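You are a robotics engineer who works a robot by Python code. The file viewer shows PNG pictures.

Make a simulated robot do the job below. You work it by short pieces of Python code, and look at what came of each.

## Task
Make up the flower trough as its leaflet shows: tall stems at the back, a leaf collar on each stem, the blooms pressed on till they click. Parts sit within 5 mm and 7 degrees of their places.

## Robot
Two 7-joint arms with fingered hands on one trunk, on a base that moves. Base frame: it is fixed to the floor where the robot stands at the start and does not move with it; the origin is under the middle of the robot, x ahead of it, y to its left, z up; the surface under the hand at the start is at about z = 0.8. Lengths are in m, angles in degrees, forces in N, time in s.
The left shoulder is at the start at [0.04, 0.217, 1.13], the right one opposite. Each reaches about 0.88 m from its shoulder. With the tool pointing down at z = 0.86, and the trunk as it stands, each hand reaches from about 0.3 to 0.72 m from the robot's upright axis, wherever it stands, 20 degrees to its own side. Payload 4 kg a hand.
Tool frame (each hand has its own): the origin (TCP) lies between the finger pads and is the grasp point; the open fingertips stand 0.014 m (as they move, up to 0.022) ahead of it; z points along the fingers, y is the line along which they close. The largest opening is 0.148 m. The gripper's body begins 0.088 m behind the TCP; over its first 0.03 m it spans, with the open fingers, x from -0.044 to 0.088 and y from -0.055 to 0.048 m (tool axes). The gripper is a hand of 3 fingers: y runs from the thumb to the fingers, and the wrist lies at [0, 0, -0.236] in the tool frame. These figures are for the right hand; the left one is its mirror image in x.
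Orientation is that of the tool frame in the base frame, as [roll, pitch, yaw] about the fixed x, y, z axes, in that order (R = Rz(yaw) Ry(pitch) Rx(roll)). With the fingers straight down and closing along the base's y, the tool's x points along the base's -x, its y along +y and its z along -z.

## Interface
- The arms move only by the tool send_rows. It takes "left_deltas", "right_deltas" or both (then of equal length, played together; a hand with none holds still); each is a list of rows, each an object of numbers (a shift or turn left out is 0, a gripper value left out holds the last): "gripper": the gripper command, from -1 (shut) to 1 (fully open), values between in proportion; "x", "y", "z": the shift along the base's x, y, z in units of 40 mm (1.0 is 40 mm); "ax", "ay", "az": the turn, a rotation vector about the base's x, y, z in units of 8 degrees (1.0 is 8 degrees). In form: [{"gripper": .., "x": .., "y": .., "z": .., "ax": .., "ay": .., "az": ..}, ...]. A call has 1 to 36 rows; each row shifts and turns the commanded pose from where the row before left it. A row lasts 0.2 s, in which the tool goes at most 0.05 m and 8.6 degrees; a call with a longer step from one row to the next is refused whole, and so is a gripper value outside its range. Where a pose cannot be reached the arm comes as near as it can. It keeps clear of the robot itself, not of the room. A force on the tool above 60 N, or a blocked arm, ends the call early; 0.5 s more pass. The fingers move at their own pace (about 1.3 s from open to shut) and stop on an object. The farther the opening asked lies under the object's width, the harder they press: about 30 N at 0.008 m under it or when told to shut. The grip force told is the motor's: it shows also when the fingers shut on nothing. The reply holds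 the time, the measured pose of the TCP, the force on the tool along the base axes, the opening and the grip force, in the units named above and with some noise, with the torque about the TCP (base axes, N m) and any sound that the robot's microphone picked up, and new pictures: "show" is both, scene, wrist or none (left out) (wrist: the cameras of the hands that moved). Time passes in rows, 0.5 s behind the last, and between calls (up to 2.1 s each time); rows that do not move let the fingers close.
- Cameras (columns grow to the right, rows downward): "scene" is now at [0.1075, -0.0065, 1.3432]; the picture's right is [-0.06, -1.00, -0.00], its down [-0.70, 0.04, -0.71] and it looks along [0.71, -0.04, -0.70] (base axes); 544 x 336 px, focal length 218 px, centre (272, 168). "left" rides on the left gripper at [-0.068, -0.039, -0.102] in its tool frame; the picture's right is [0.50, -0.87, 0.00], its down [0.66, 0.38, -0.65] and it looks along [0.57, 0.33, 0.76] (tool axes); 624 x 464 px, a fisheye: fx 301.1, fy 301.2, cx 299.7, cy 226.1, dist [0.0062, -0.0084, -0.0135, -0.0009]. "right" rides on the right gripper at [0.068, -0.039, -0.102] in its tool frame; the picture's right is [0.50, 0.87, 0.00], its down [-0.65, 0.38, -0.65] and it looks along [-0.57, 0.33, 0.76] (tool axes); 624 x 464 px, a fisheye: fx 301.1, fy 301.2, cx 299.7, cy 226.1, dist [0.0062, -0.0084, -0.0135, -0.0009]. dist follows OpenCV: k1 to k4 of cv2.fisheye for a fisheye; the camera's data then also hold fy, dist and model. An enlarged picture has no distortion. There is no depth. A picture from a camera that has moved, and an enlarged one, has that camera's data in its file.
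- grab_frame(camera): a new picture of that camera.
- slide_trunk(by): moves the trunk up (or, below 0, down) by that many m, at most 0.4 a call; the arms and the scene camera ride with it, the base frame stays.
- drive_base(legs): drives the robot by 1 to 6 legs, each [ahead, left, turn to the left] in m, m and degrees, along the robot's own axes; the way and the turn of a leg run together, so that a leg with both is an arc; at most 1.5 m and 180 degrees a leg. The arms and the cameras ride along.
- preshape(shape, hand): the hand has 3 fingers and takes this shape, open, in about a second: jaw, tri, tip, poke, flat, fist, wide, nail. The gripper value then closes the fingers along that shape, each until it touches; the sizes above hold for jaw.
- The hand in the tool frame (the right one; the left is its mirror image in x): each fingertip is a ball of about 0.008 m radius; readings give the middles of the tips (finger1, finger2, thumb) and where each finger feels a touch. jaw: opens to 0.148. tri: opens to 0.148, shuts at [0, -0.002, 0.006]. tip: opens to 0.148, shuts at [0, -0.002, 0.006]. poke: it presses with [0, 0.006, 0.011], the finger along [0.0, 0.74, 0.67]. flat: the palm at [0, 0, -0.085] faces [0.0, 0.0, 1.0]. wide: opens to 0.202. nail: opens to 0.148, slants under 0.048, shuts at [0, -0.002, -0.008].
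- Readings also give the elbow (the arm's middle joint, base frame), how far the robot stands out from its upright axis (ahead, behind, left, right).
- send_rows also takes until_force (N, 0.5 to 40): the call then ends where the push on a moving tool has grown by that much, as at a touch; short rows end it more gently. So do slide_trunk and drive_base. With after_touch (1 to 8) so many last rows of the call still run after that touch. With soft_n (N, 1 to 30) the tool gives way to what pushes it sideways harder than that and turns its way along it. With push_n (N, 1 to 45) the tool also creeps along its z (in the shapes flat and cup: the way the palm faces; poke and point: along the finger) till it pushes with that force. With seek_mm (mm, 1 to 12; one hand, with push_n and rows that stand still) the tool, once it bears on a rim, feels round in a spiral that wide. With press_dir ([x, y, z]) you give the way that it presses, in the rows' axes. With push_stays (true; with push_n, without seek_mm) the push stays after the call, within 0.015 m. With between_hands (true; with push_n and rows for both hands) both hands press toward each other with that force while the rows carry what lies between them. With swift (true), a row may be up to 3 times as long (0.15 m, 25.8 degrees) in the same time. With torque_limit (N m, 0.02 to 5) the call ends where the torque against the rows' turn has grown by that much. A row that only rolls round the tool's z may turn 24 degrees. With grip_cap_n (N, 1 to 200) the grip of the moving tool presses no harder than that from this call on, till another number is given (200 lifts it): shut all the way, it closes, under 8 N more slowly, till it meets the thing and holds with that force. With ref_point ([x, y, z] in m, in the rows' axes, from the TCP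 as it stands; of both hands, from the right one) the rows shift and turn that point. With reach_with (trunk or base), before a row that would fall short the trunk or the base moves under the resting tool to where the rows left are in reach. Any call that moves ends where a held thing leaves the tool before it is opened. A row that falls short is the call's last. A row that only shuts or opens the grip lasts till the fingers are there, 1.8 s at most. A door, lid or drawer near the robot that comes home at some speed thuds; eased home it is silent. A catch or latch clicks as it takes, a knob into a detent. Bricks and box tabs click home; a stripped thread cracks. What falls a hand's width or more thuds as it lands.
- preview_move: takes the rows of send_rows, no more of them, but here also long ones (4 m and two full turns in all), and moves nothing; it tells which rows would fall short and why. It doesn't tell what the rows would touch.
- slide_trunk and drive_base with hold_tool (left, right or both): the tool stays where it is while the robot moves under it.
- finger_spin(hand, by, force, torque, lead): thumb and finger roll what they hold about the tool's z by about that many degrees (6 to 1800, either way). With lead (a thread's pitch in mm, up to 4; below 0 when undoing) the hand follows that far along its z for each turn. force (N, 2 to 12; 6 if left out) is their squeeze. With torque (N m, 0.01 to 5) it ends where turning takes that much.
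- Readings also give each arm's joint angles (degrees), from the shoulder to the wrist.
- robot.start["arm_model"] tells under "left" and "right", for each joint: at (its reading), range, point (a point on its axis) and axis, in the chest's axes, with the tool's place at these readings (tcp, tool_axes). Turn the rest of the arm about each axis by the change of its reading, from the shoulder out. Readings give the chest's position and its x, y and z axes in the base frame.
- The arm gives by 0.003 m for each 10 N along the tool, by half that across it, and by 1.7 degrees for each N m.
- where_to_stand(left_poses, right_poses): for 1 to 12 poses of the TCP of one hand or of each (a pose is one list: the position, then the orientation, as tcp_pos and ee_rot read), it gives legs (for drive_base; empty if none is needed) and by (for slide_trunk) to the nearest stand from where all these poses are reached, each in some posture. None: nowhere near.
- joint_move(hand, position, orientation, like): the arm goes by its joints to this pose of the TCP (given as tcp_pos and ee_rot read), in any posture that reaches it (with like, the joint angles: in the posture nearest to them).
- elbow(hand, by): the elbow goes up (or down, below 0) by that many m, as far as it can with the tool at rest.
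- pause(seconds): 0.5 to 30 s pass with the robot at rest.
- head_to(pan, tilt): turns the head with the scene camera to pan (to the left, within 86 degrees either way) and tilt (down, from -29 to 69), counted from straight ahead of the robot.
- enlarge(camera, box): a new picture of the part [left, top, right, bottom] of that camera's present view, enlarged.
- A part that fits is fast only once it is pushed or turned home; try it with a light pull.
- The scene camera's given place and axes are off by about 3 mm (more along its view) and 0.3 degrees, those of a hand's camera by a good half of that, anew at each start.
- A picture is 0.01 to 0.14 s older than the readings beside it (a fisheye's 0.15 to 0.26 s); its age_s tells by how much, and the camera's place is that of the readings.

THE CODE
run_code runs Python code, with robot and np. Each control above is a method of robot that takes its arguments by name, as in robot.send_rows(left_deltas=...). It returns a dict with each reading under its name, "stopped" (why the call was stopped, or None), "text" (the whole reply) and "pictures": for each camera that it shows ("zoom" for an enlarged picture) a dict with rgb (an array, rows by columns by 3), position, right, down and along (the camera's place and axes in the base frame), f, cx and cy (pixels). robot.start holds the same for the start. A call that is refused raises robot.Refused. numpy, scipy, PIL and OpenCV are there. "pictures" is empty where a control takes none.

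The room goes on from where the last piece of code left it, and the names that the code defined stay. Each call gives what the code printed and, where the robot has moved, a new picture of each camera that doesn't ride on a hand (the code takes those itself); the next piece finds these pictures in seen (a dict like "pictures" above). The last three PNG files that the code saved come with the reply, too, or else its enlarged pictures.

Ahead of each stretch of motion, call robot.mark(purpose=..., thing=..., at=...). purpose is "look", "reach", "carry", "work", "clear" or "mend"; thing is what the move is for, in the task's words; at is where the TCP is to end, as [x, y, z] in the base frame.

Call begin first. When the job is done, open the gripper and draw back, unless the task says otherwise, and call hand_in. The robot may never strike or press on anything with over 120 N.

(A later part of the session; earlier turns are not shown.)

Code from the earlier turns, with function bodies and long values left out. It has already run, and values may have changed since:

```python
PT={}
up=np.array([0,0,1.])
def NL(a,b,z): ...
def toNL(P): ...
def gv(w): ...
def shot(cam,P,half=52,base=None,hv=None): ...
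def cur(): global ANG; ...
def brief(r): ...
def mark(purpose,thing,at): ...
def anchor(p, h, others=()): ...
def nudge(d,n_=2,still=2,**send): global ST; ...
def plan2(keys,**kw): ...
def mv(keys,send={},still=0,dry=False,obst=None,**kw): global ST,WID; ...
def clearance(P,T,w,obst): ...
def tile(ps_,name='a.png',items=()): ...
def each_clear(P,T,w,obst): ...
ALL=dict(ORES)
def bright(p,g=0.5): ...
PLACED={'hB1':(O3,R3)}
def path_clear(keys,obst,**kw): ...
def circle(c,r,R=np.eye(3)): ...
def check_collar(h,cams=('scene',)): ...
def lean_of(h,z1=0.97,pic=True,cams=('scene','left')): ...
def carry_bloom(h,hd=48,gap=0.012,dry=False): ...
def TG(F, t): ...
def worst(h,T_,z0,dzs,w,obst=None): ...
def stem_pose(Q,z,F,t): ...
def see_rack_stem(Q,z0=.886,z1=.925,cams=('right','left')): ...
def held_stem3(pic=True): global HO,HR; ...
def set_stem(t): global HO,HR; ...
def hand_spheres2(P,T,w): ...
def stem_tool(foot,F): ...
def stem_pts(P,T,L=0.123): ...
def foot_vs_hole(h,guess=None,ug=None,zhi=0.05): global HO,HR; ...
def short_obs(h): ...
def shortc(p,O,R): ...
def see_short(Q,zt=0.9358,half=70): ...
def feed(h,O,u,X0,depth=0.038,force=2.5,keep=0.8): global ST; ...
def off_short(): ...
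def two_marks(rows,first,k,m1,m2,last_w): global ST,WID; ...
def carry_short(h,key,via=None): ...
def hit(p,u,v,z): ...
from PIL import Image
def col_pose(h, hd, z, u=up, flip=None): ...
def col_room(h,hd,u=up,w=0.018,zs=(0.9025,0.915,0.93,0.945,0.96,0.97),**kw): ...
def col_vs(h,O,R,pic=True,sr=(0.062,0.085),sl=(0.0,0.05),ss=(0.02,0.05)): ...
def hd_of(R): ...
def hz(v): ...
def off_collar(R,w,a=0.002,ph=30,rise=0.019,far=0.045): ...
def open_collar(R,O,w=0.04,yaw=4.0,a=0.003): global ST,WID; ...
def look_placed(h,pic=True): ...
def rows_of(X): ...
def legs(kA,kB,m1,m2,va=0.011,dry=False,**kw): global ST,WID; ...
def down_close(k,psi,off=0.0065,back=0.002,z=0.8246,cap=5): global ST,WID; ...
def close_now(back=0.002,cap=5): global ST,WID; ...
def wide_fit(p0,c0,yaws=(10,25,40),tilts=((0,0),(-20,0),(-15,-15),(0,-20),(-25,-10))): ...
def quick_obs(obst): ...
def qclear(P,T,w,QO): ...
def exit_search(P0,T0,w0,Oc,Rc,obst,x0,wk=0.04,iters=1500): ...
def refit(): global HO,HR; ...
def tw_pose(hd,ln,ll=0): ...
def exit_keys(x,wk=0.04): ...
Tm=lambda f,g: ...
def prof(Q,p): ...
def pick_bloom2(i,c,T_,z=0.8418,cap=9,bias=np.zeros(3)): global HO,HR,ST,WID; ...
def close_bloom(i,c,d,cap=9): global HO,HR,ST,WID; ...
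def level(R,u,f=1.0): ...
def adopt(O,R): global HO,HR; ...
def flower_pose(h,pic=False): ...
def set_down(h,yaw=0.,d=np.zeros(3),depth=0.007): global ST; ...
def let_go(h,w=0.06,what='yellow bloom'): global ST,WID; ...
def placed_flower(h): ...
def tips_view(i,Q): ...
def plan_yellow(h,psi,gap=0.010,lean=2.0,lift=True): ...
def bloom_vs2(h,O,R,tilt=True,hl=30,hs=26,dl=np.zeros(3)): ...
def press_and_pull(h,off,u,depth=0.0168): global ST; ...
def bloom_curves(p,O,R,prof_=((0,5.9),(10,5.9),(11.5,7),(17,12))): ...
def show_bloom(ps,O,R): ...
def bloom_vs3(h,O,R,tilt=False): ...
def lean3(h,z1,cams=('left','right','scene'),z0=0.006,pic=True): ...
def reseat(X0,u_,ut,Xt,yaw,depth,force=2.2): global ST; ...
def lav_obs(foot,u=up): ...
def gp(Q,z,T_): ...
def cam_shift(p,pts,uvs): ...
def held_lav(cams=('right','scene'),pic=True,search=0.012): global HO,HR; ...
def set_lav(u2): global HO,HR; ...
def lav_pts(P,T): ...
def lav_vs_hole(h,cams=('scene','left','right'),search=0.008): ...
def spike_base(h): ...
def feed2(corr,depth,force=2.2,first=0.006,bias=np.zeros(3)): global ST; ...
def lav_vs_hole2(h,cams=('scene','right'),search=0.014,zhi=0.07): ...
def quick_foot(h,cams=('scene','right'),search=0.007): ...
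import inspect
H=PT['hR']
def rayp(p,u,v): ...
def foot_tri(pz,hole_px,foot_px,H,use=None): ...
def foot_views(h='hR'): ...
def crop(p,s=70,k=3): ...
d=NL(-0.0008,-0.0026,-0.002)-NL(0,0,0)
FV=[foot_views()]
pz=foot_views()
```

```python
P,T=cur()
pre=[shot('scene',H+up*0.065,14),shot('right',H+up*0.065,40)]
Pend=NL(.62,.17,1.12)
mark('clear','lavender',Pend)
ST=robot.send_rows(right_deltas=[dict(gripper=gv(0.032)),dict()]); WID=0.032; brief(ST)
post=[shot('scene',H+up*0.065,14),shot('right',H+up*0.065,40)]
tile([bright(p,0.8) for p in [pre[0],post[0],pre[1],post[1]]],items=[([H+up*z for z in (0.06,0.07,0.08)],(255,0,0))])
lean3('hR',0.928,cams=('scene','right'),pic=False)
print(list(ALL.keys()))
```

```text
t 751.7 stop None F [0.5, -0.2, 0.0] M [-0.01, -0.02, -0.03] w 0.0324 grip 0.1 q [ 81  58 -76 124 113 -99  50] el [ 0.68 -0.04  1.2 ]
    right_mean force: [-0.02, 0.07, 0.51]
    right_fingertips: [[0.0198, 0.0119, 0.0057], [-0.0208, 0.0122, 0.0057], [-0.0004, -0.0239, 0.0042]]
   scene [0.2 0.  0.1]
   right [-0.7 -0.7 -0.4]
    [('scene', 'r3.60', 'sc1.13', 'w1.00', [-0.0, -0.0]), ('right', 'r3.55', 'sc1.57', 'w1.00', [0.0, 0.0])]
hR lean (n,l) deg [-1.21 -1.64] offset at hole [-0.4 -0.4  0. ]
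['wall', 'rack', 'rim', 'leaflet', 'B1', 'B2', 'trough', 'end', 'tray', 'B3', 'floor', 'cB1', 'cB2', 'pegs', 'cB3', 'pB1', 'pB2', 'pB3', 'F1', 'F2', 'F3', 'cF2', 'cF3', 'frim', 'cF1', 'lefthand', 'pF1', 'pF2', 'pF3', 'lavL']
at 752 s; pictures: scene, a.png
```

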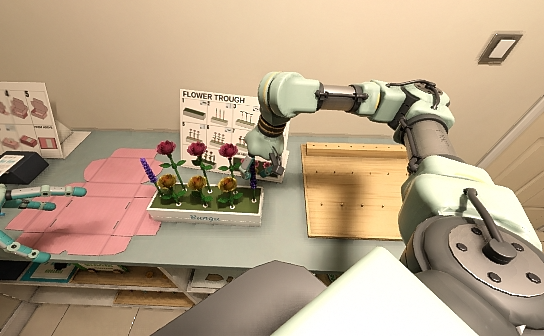

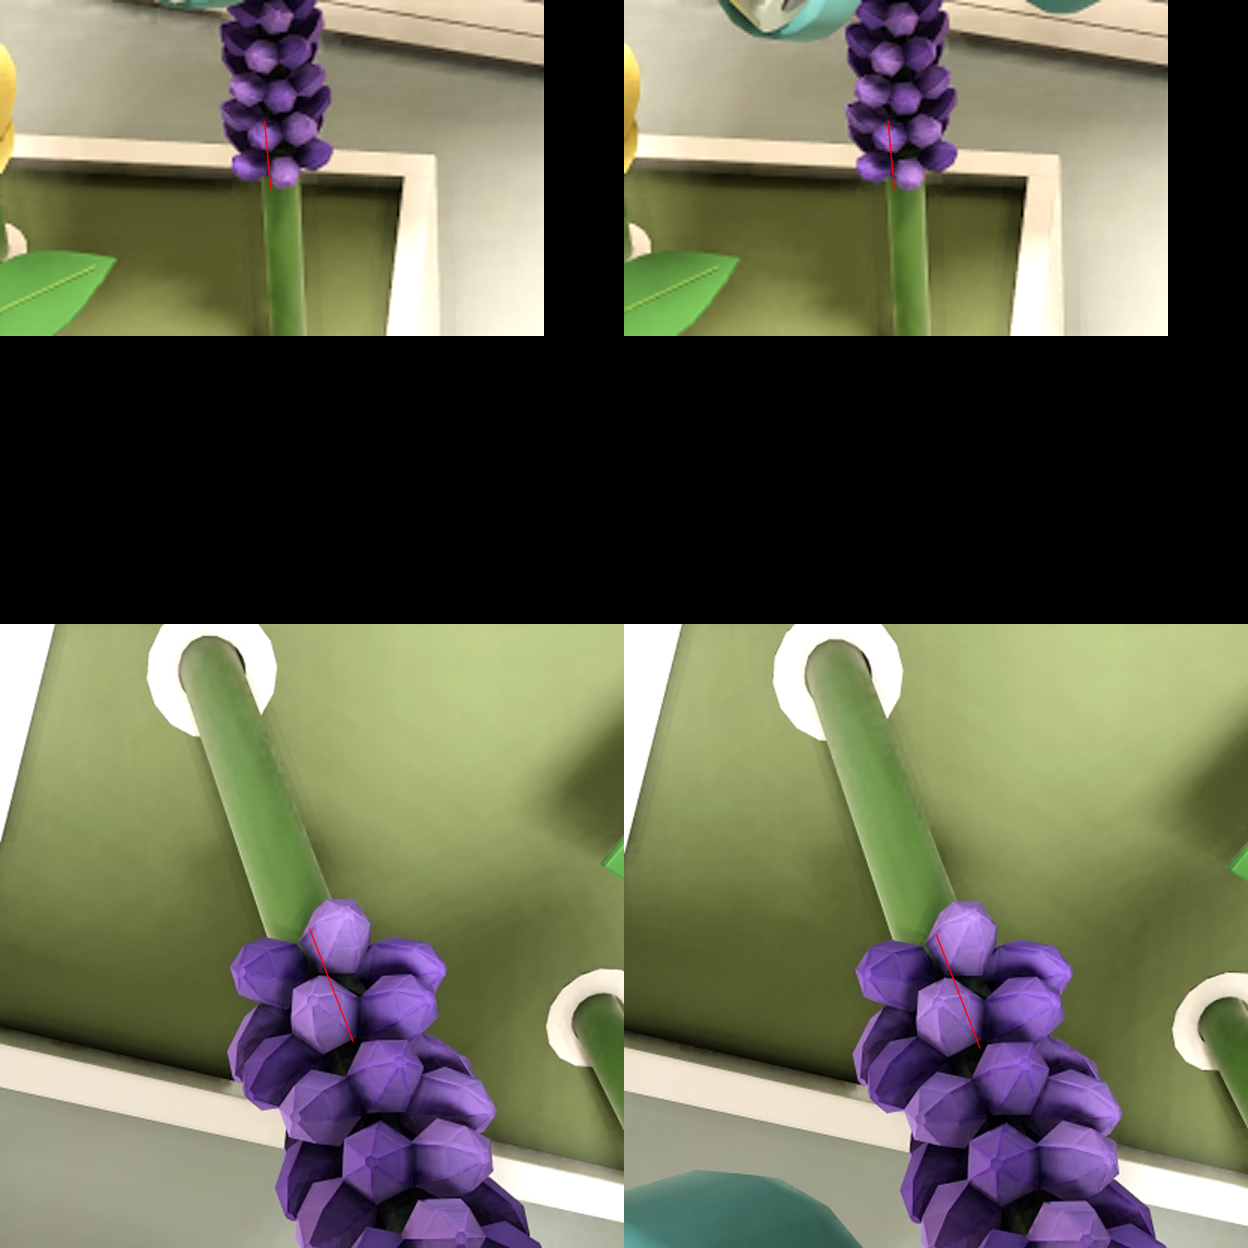

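```python
def purple_range(p,h,u):
    im=p['rgb'].astype(float); m=(im[...,2]>im[...,1]*1.35+8)&(im[...,2]>im[...,0]*1.05)
    from scipy import ndimage as ndi
    m=ndi.binary_opening(m,iterations=1); lab,n_=ndi.label(ndi.binary_dilation(m,iterations=3)); k=np.argmax(np.bincount(lab[m])); m&=lab==k
    vs,us=np.nonzero(m); D=np.array(p['along'])[None]+np.outer((us-p['cx'])/p['f'],p['right'])+np.outer((vs-p['cy'])/p['f'],p['down']); D/=np.linalg.norm(D,axis=1)[:,None]
    w=PT[h]-p['position']; b=D@u; s=(b*(D@w)-w@u)/(1-b*b)
    return np.percentile(s,[0.2,99.8])*1e3
uL=lean3('hL',0.925,cams=('scene','left'),pic=False)[1]; uR=lean3('hR',0.928,cams=('scene','right'),pic=False)[1]
ps=[]
for h_,u_ in (('hL',uL),('hR',uR)):
    p=shot('scene',PT[h_]+up*0.10,50); p=anchor(p,h_,[k for k in PT if k[0]=='h' and k!=h_]) or p; ps.append(p); print(h_,purple_range(p,h_,u_).round(1))
for h_,u_ in (('hL',uL),('hR',uR)):
    p=shot('left',PT[h_]+up*0.10,110 if h_=='hL' else 50); ps.append(p)
    try: print('left',h_,purple_range(p,h_,u_).round(1))
    except Exception as e: print(e)
tile([bright(p,0.8) for p in ps])
```

```text
scene [0.4 0.1 0.3]
   left [0.5 0.6 0. ]
    [('scene', 'r3.40', 'sc1.75', 'w1.00', [-0.0, -0.0]), ('left', 'r3.35', 'sc1.52', 'w1.00', [-0.0, -0.0])]
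hL lean (n,l) deg [ 0.25 -1.75] offset at hole [-0.4 -0.5  0. ]
   scene [0.2 0.  0.1]
   right [-0.7 -0.7 -0.4]
    [('scene', 'r3.60', 'sc1.13', 'w1.00', [-0.0, -0.0]), ('right', 'r3.55', 'sc1.57', 'w1.00', [0.0, 0.0])]
hR lean (n,l) deg [-1.21 -1.64] offset at hole [-0.4 -0.4  0. ]
hL [ 66.1 167.1]
hR [ 63.9 169.8]
left hL [ 71.4 166.4]
left hR [125.2 144.7]
at 752 s; pictures: a.png
```

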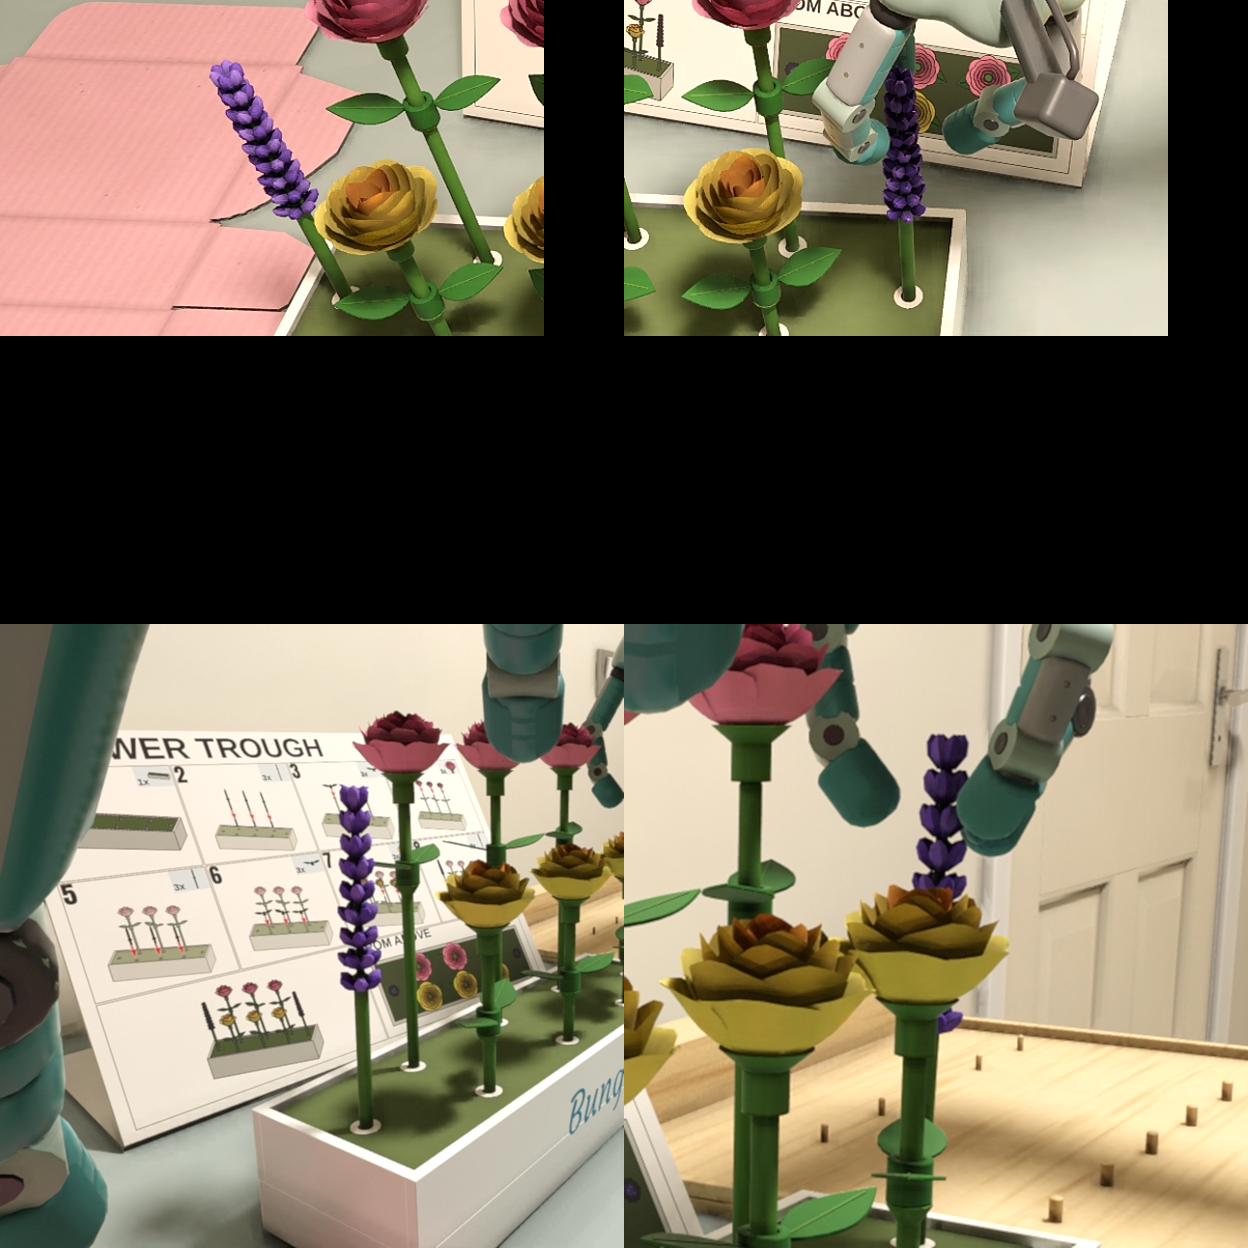

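```python
print(ALL['lavL'][0].shape,ALL['lavL'][1], toNL(ALL['lavL'][0][0]),toNL(ALL['lavL'][0][-1]))
ALL['lavR']=(np.array([PT['hR']+uR*s for s in np.arange(0.07,0.163,0.005)]),0.007)
P,T=cur()
keys=[(P+up*0.05,T,0.034),(NL(.645,.235,1.11),T,0.07),(NL(.60,.14,1.12),T,0.148)]
X=path_clear(keys,ALL,vmax=0.022,blend=0.02,ease=2)
for x in X[:10]: print(toNL(x[0]).round(3),round(x[2],3),each_clear(x[0],x[1],x[2],{k:ALL[k] for k in ('lavR','pB3','pF3')}))
mv(keys,vmax=0.022,blend=0.02,ease=2,dry=True);
```

```text
(190, 3) 0.0034 [0.6786 0.6166 0.8562] [0.6829 0.6106 1.0281]
12 rows {'cB3': (29.7, 0), 'pB3': (24.4, 2), 'pF3': (38.1, 0), 'lavR': (5.2, 0)}
[0.671 0.306 1.017] 0.032 {'lavR': 5.2, 'pB3': 28.5, 'pF3': 38.1}
[0.671 0.306 1.028] 0.032 {'lavR': 5.3, 'pB3': 25.4, 'pF3': 45.6}
[0.671 0.306 1.05 ] 0.033 {'lavR': 13.2, 'pB3': 24.4, 'pF3': 62.4}
[0.669 0.3   1.07 ] 0.037 {'lavR': 30.5, 'pB3': 34.6, 'pF3': 82.3}
[0.662 0.282 1.082] 0.046 {'lavR': 44.0, 'pB3': 53.9, 'pF3': 100.6}
[0.656 0.265 1.092] 0.055 {'lavR': 59.4, 'pB3': 73.7, 'pF3': 119.2}
[0.649 0.247 1.103] 0.064 {'lavR': 76.5, 'pB3': 93.5, 'pF3': 138.4}
[0.642 0.228 1.11 ] 0.076 {'lavR': 92.6, 'pB3': 112.4, 'pF3': 156.5}
[0.632 0.208 1.113] 0.092 {'lavR': 106.3, 'pB3': 129.3, 'pF3': 172.4}
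[0.623 0.189 1.115] 0.108 {'lavR': 120.5, 'pB3': 146.0, 'pF3': 188.7}
12 every row is in reach
right fingertips at the last pose, as now bent (base frame): [[0.598, -0.061, 1.116], [0.634, -0.081, 1.116], [0.598, -0.101, 1.106]]
0 [0.671 0.306 1.017] [ 81.  59. -75. 123. 114. -99.  49.] 0.0001 el [ 0.68 -0.04  1.2 ] wr [0.66 0.24 1.24]
5 [0.656 0.265 1.092] [  93.   64.  -74.  127.  129. -106.   53.] 0.0 el [ 0.66 -0.07  1.25] wr [0.64 0.2  1.32]
10 [0.614 0.169 1.117] [  99.   81.  -72.  138.  142. -110.   51.] 0.0 el [ 0.61 -0.16  1.25] wr [0.6  0.1  1.34]
12 [0.6  0.14 1.12] [ 100.   87.  -70.  141.  146. -112.   49.] 0.0004 el [ 0.58 -0.19  1.25] wr [0.59 0.07 1.35]
at 752 s; pictures: scene
```

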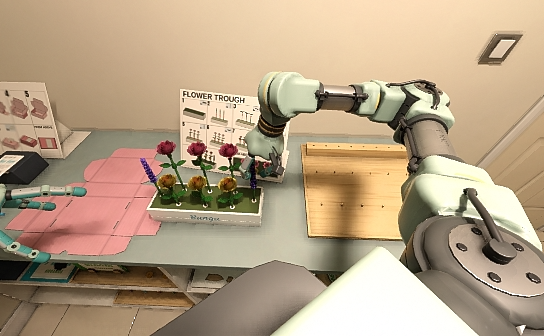

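```python
keys=[(P+up*0.05,T,0.034),(NL(.66,.235,1.10),T,0.07),(NL(.64,.13,1.10),T,0.148)]
path_clear(keys,ALL,vmax=0.022,blend=0.02,ease=2)
mark('clear','lavender',keys[-1][0])
mv(keys,vmax=0.022,blend=0.02,ease=2,still=2)
p=shot('scene',(PT['hL']+PT['hR'])/2+up*0.08,100)
pl=shot('left',(PT['hL']+PT['hR'])/2+up*0.08,130)
Image.fromarray(p['rgb']).resize((1088,672),Image.BICUBIC).save('a.png'); Image.fromarray(pl['rgb'][::-1,::-1]).save('b.png')
```

```text
12 rows {'cB3': (29.7, 0), 'pB3': (24.1, 2), 'pF3': (38.1, 0), 'lavR': (5.2, 0)}
rows 14 at [0.6365 0.1309 1.0995] err mm [-3.5  0.9 -0.5]
t 755.0 stop None F [0.3, -1.5, -0.1] M [0.0, 0.0, 0.03] w 0.1461 grip 0.0 q [  94   89  -71  136  139 -108   39] el [ 0.57 -0.2   1.24]
    right_mean force: [-0.22, 0.19, -0.35]
    right_fingertips: [[0.0708, 0.0412, 0.0061], [-0.0707, 0.0412, 0.006], [-0.0003, -0.0816, 0.0051]]
at 755 s; pictures: scene, a.png, b.png
```

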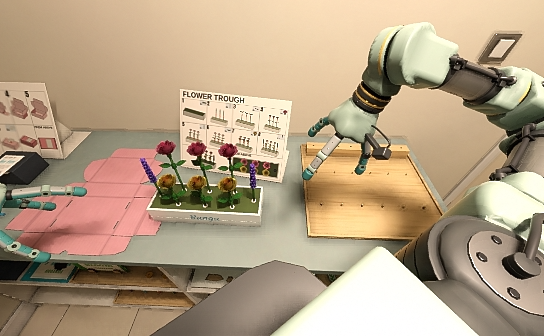

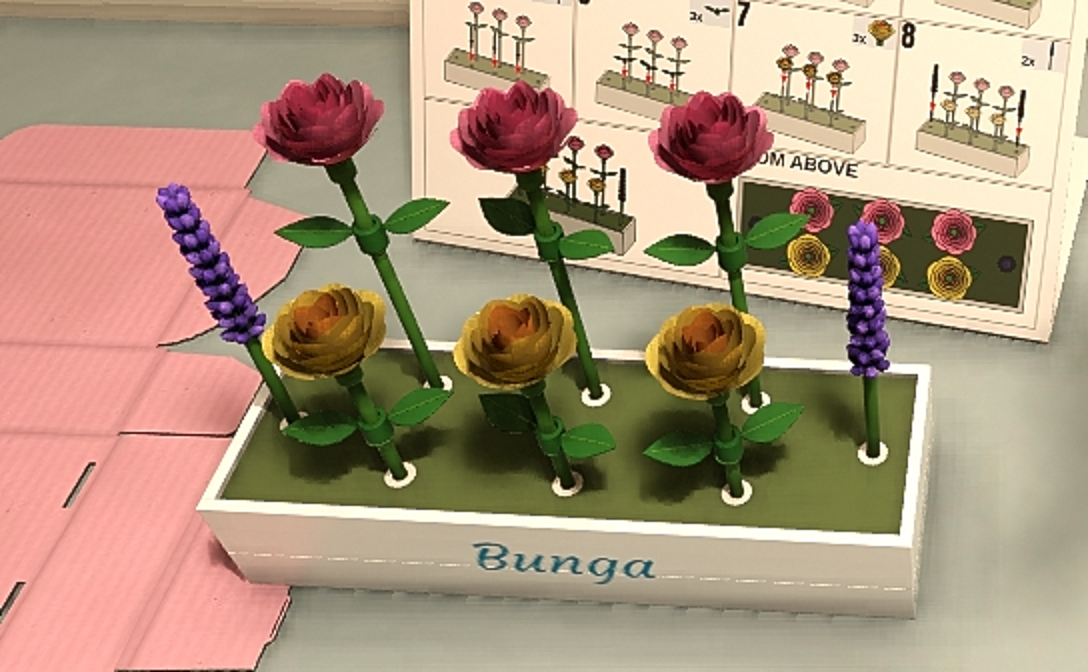

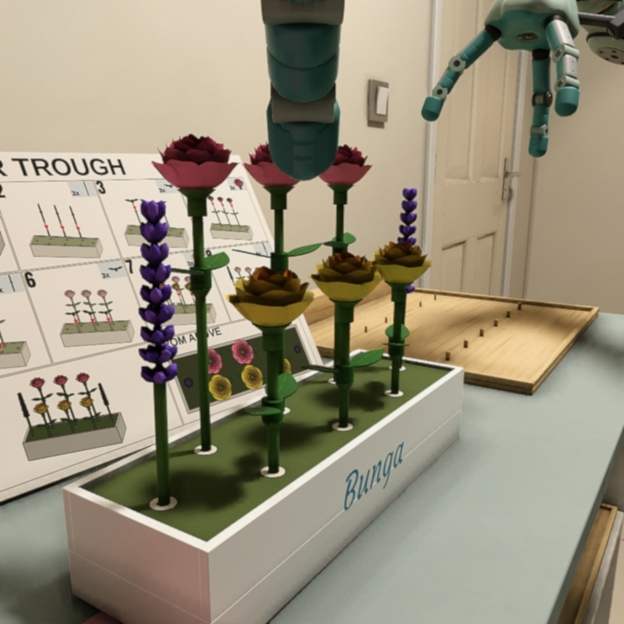

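```python
print(list(PLACED))
for h_ in ('hB1','hB2','hB3','hF1','hF2','hF3'):
    try: check_collar(h_)
    except Exception as e: print(h_,'collar',repr(e))
for h_ in ('hB1','hB2','hB3'):
    try: lean_of(h_,0.965,pic=False)
    except Exception as e: print(h_,repr(e))
for h_ in ('hF1','hF2','hF3'):
    try: flower_pose(h_)
    except Exception as e: print(h_,repr(e))
for h_,u_ in (('hL',uL),('hR',uR)):
    p=shot('scene',PT[h_]+up*0.10,50); p=anchor(p,h_,[k for k in PT if k[0]=='h' and k!=h_]) or p; print(h_,purple_range(p,h_,u_).round(1))
pa=shot('scene',NL(.80,.37,.86),42); pb=shot('scene',(PT['hL']+PT['hR'])/2+up*0.10+NL(.13,0,0)-NL(0,0,0),85)
Image.fromarray(np.vstack([pa['rgb'],pb['rgb']])).resize((1088,1344),Image.BICUBIC).save('a.png')
s0=robot.start['pictures']['scene']['rgb']; Image.fromarray(s0).resize((1088,672),Image.BICUBIC).save('b.png')
```

```text
['hB1', 'hB2', 'hB3', 'hF2', 'hF3', 'hF1']
hB1 collar [0.7048 0.5494 0.9794] heading 87.9 sc 1.36
hB2 collar [0.7034 0.4643 0.9796] heading 47.0 sc 1.05
hB3 collar [0.702  0.3788 0.9788] heading 89.7 sc 1.24
hF1 collar [0.6502 0.5516 0.9035] heading 88.3 sc 0.9
hF2 collar [0.6484 0.4661 0.9031] heading 49.1 sc 0.93
hF3 collar [0.6474 0.3807 0.9025] heading 92.0 sc 0.93
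hB1 lean (n,l) deg [-0.16 -0.53] offset at hole [-0.4 -0.5  0. ]
hB2 lean (n,l) deg [ 0.17 -0.34] offset at hole [6.  2.2 0. ]
hB3 lean (n,l) deg [-0.27 -0.67] offset at hole [ 0.2 -0.4  0. ]
hF1 socket over hole (n,l,z) mm [-0.9 -1.4 79.5] lean about [-0.5 -0.8] sc 0.76
hF2 socket over hole (n,l,z) mm [ 0.1 -0.4 77.3] lean about [ 0.  -0.2] sc 0.78
hF3 socket over hole (n,l,z) mm [-1.  -1.3 79.3] lean about [-0.6 -0.8] sc 0.85
hL [ 66.2 167.1]
hR [ 63.7 169.6]
at 755 s; pictures: a.png, b.png
```

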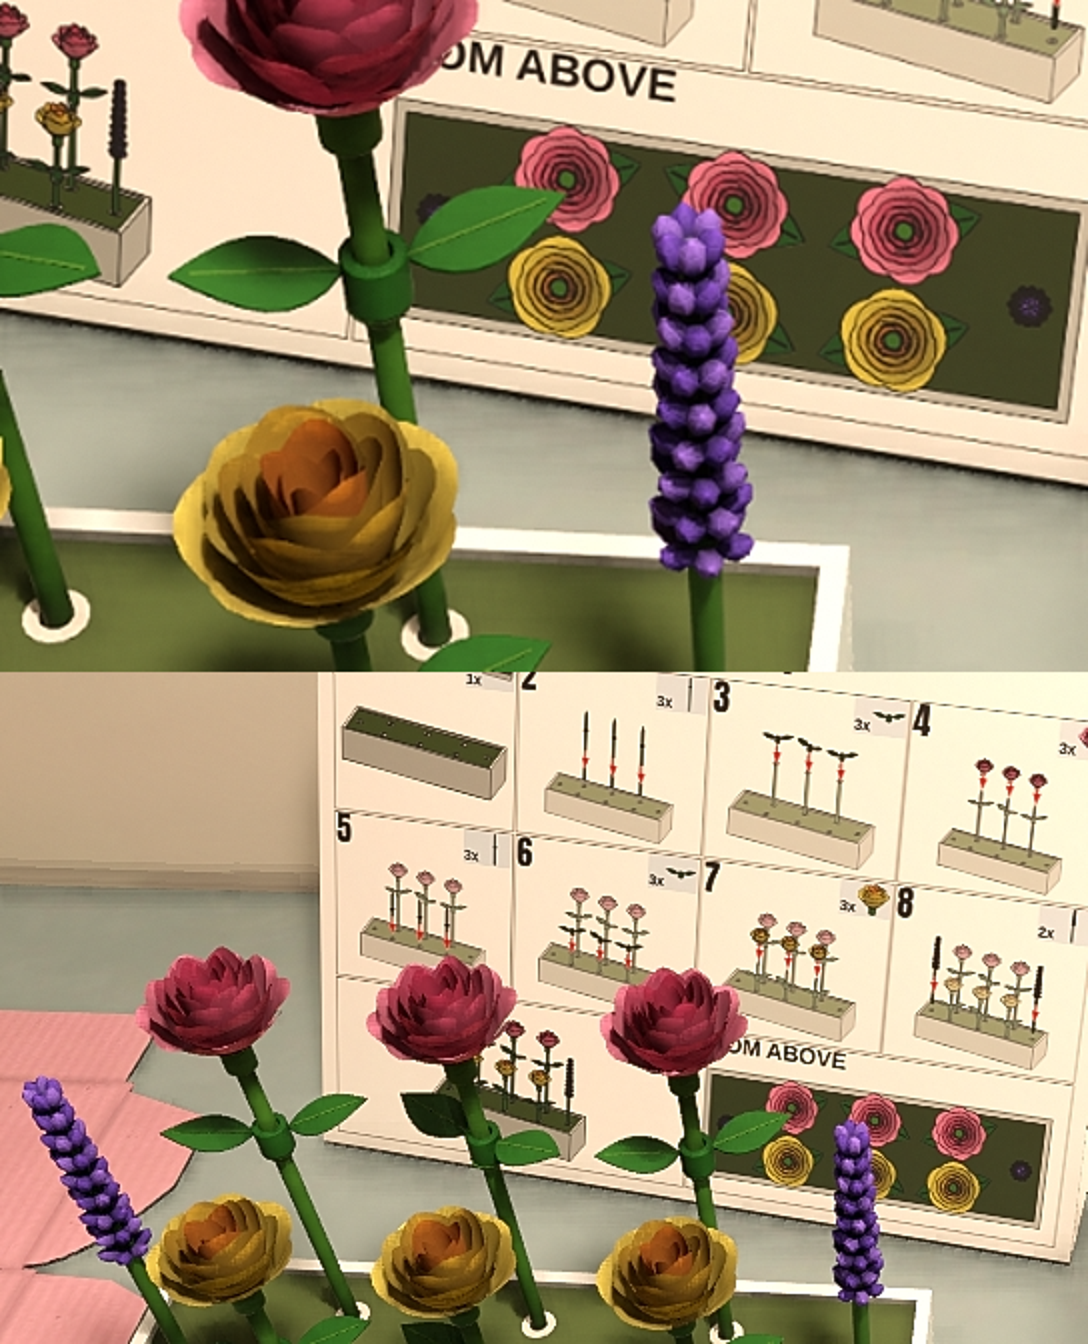

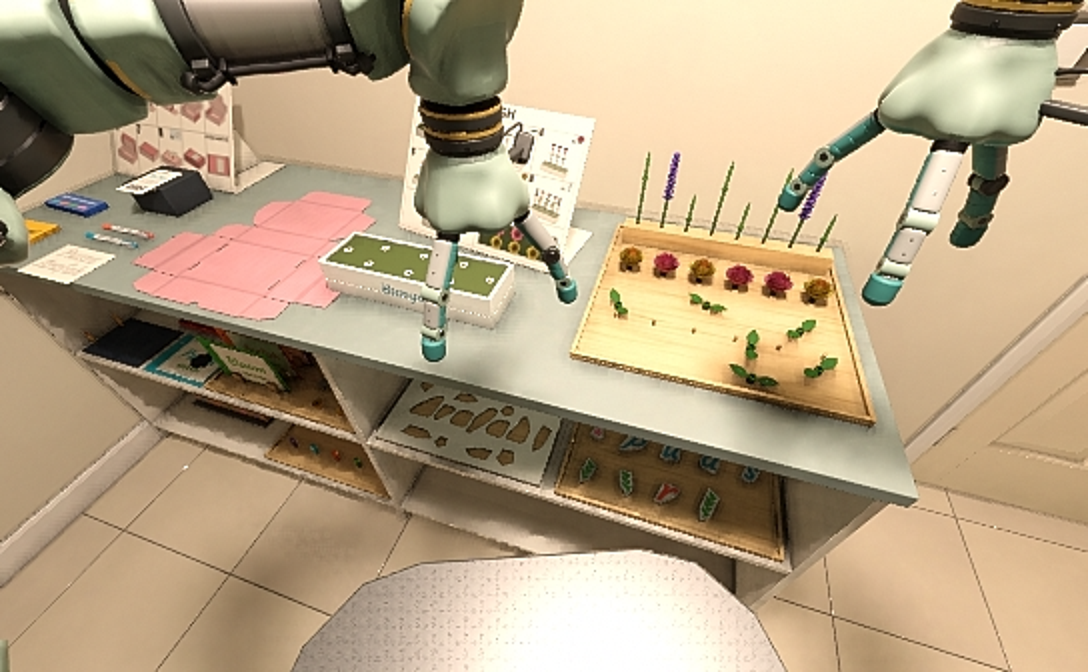

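```python
ps=[]
for h_ in ('hF1','hF2','hF3'):
    p=shot('left',PT[h_]+up*0.055,{'hF1':62,'hF2':50,'hF3':42}[h_]); p=anchor(p,h_,[k for k in PT if k[0]=='h' and k!=h_]) or p; ps.append(p)
p=shot('scene',PT['hB2']+up*0.01,16); ps.append(p)
items=[(circle(PT[h_]+up*0.080,0.0058),(255,0,0)) for h_ in ('hF1','hF2','hF3')]+[([PT['hB2'],PT['hB2']+up*0.04],(0,0,255))]
tile([bright(p,0.7) for p in ps],items=items)
```

```text
at 755 s; pictures: a.png
```

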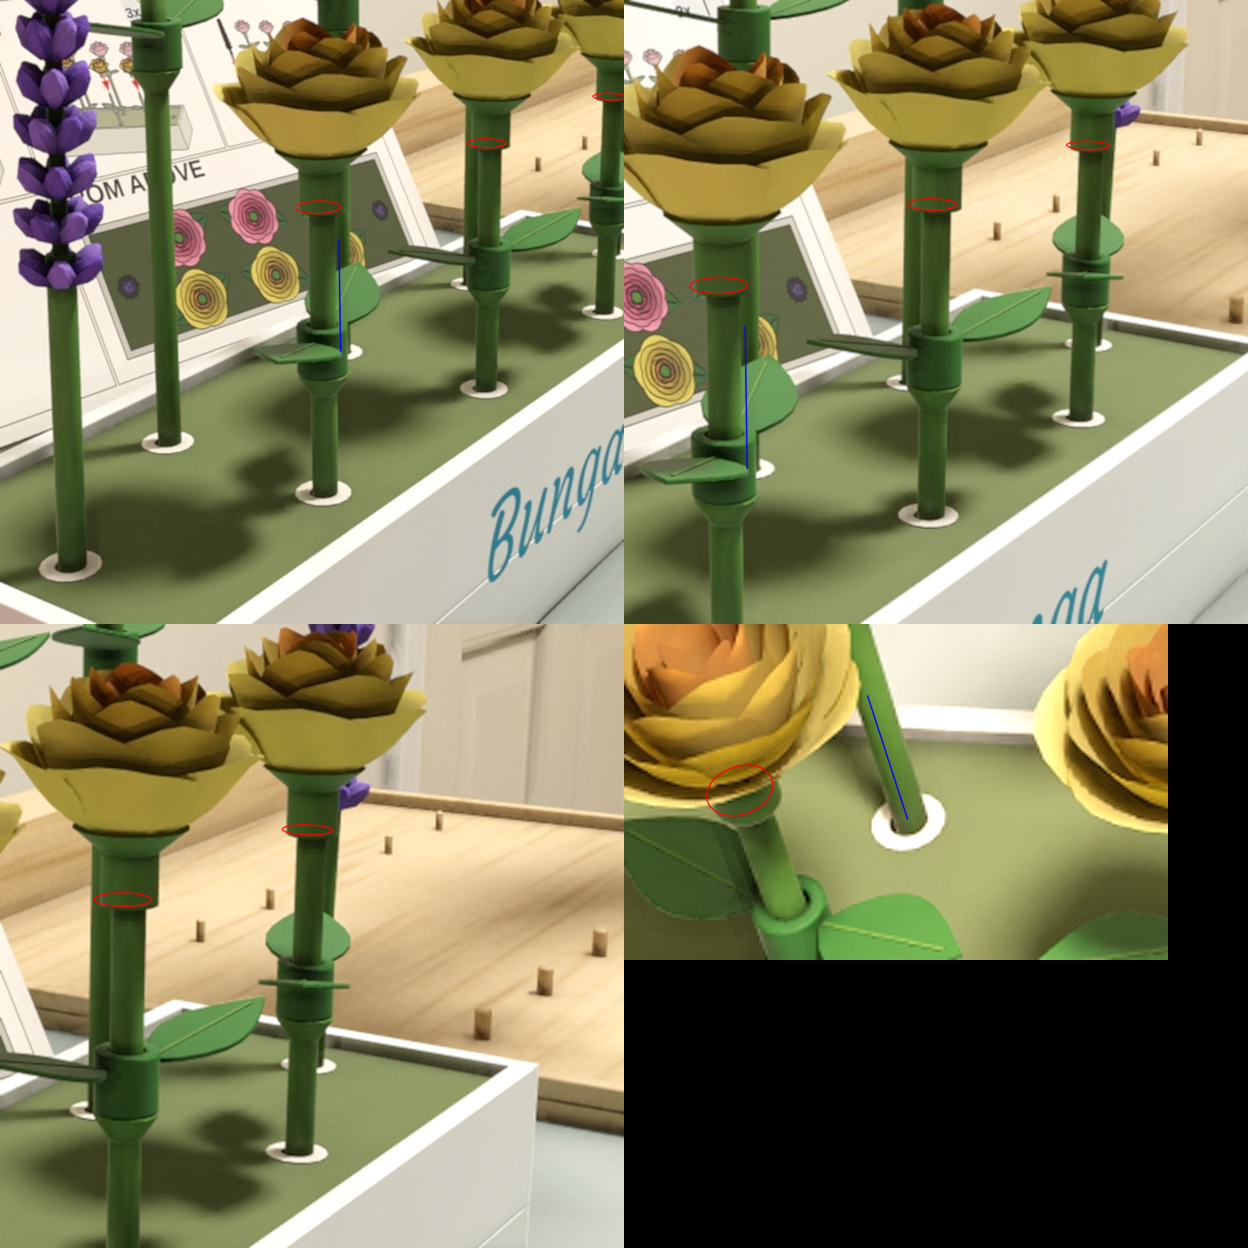

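Request:
hand_in()

```text
Handed in.
```

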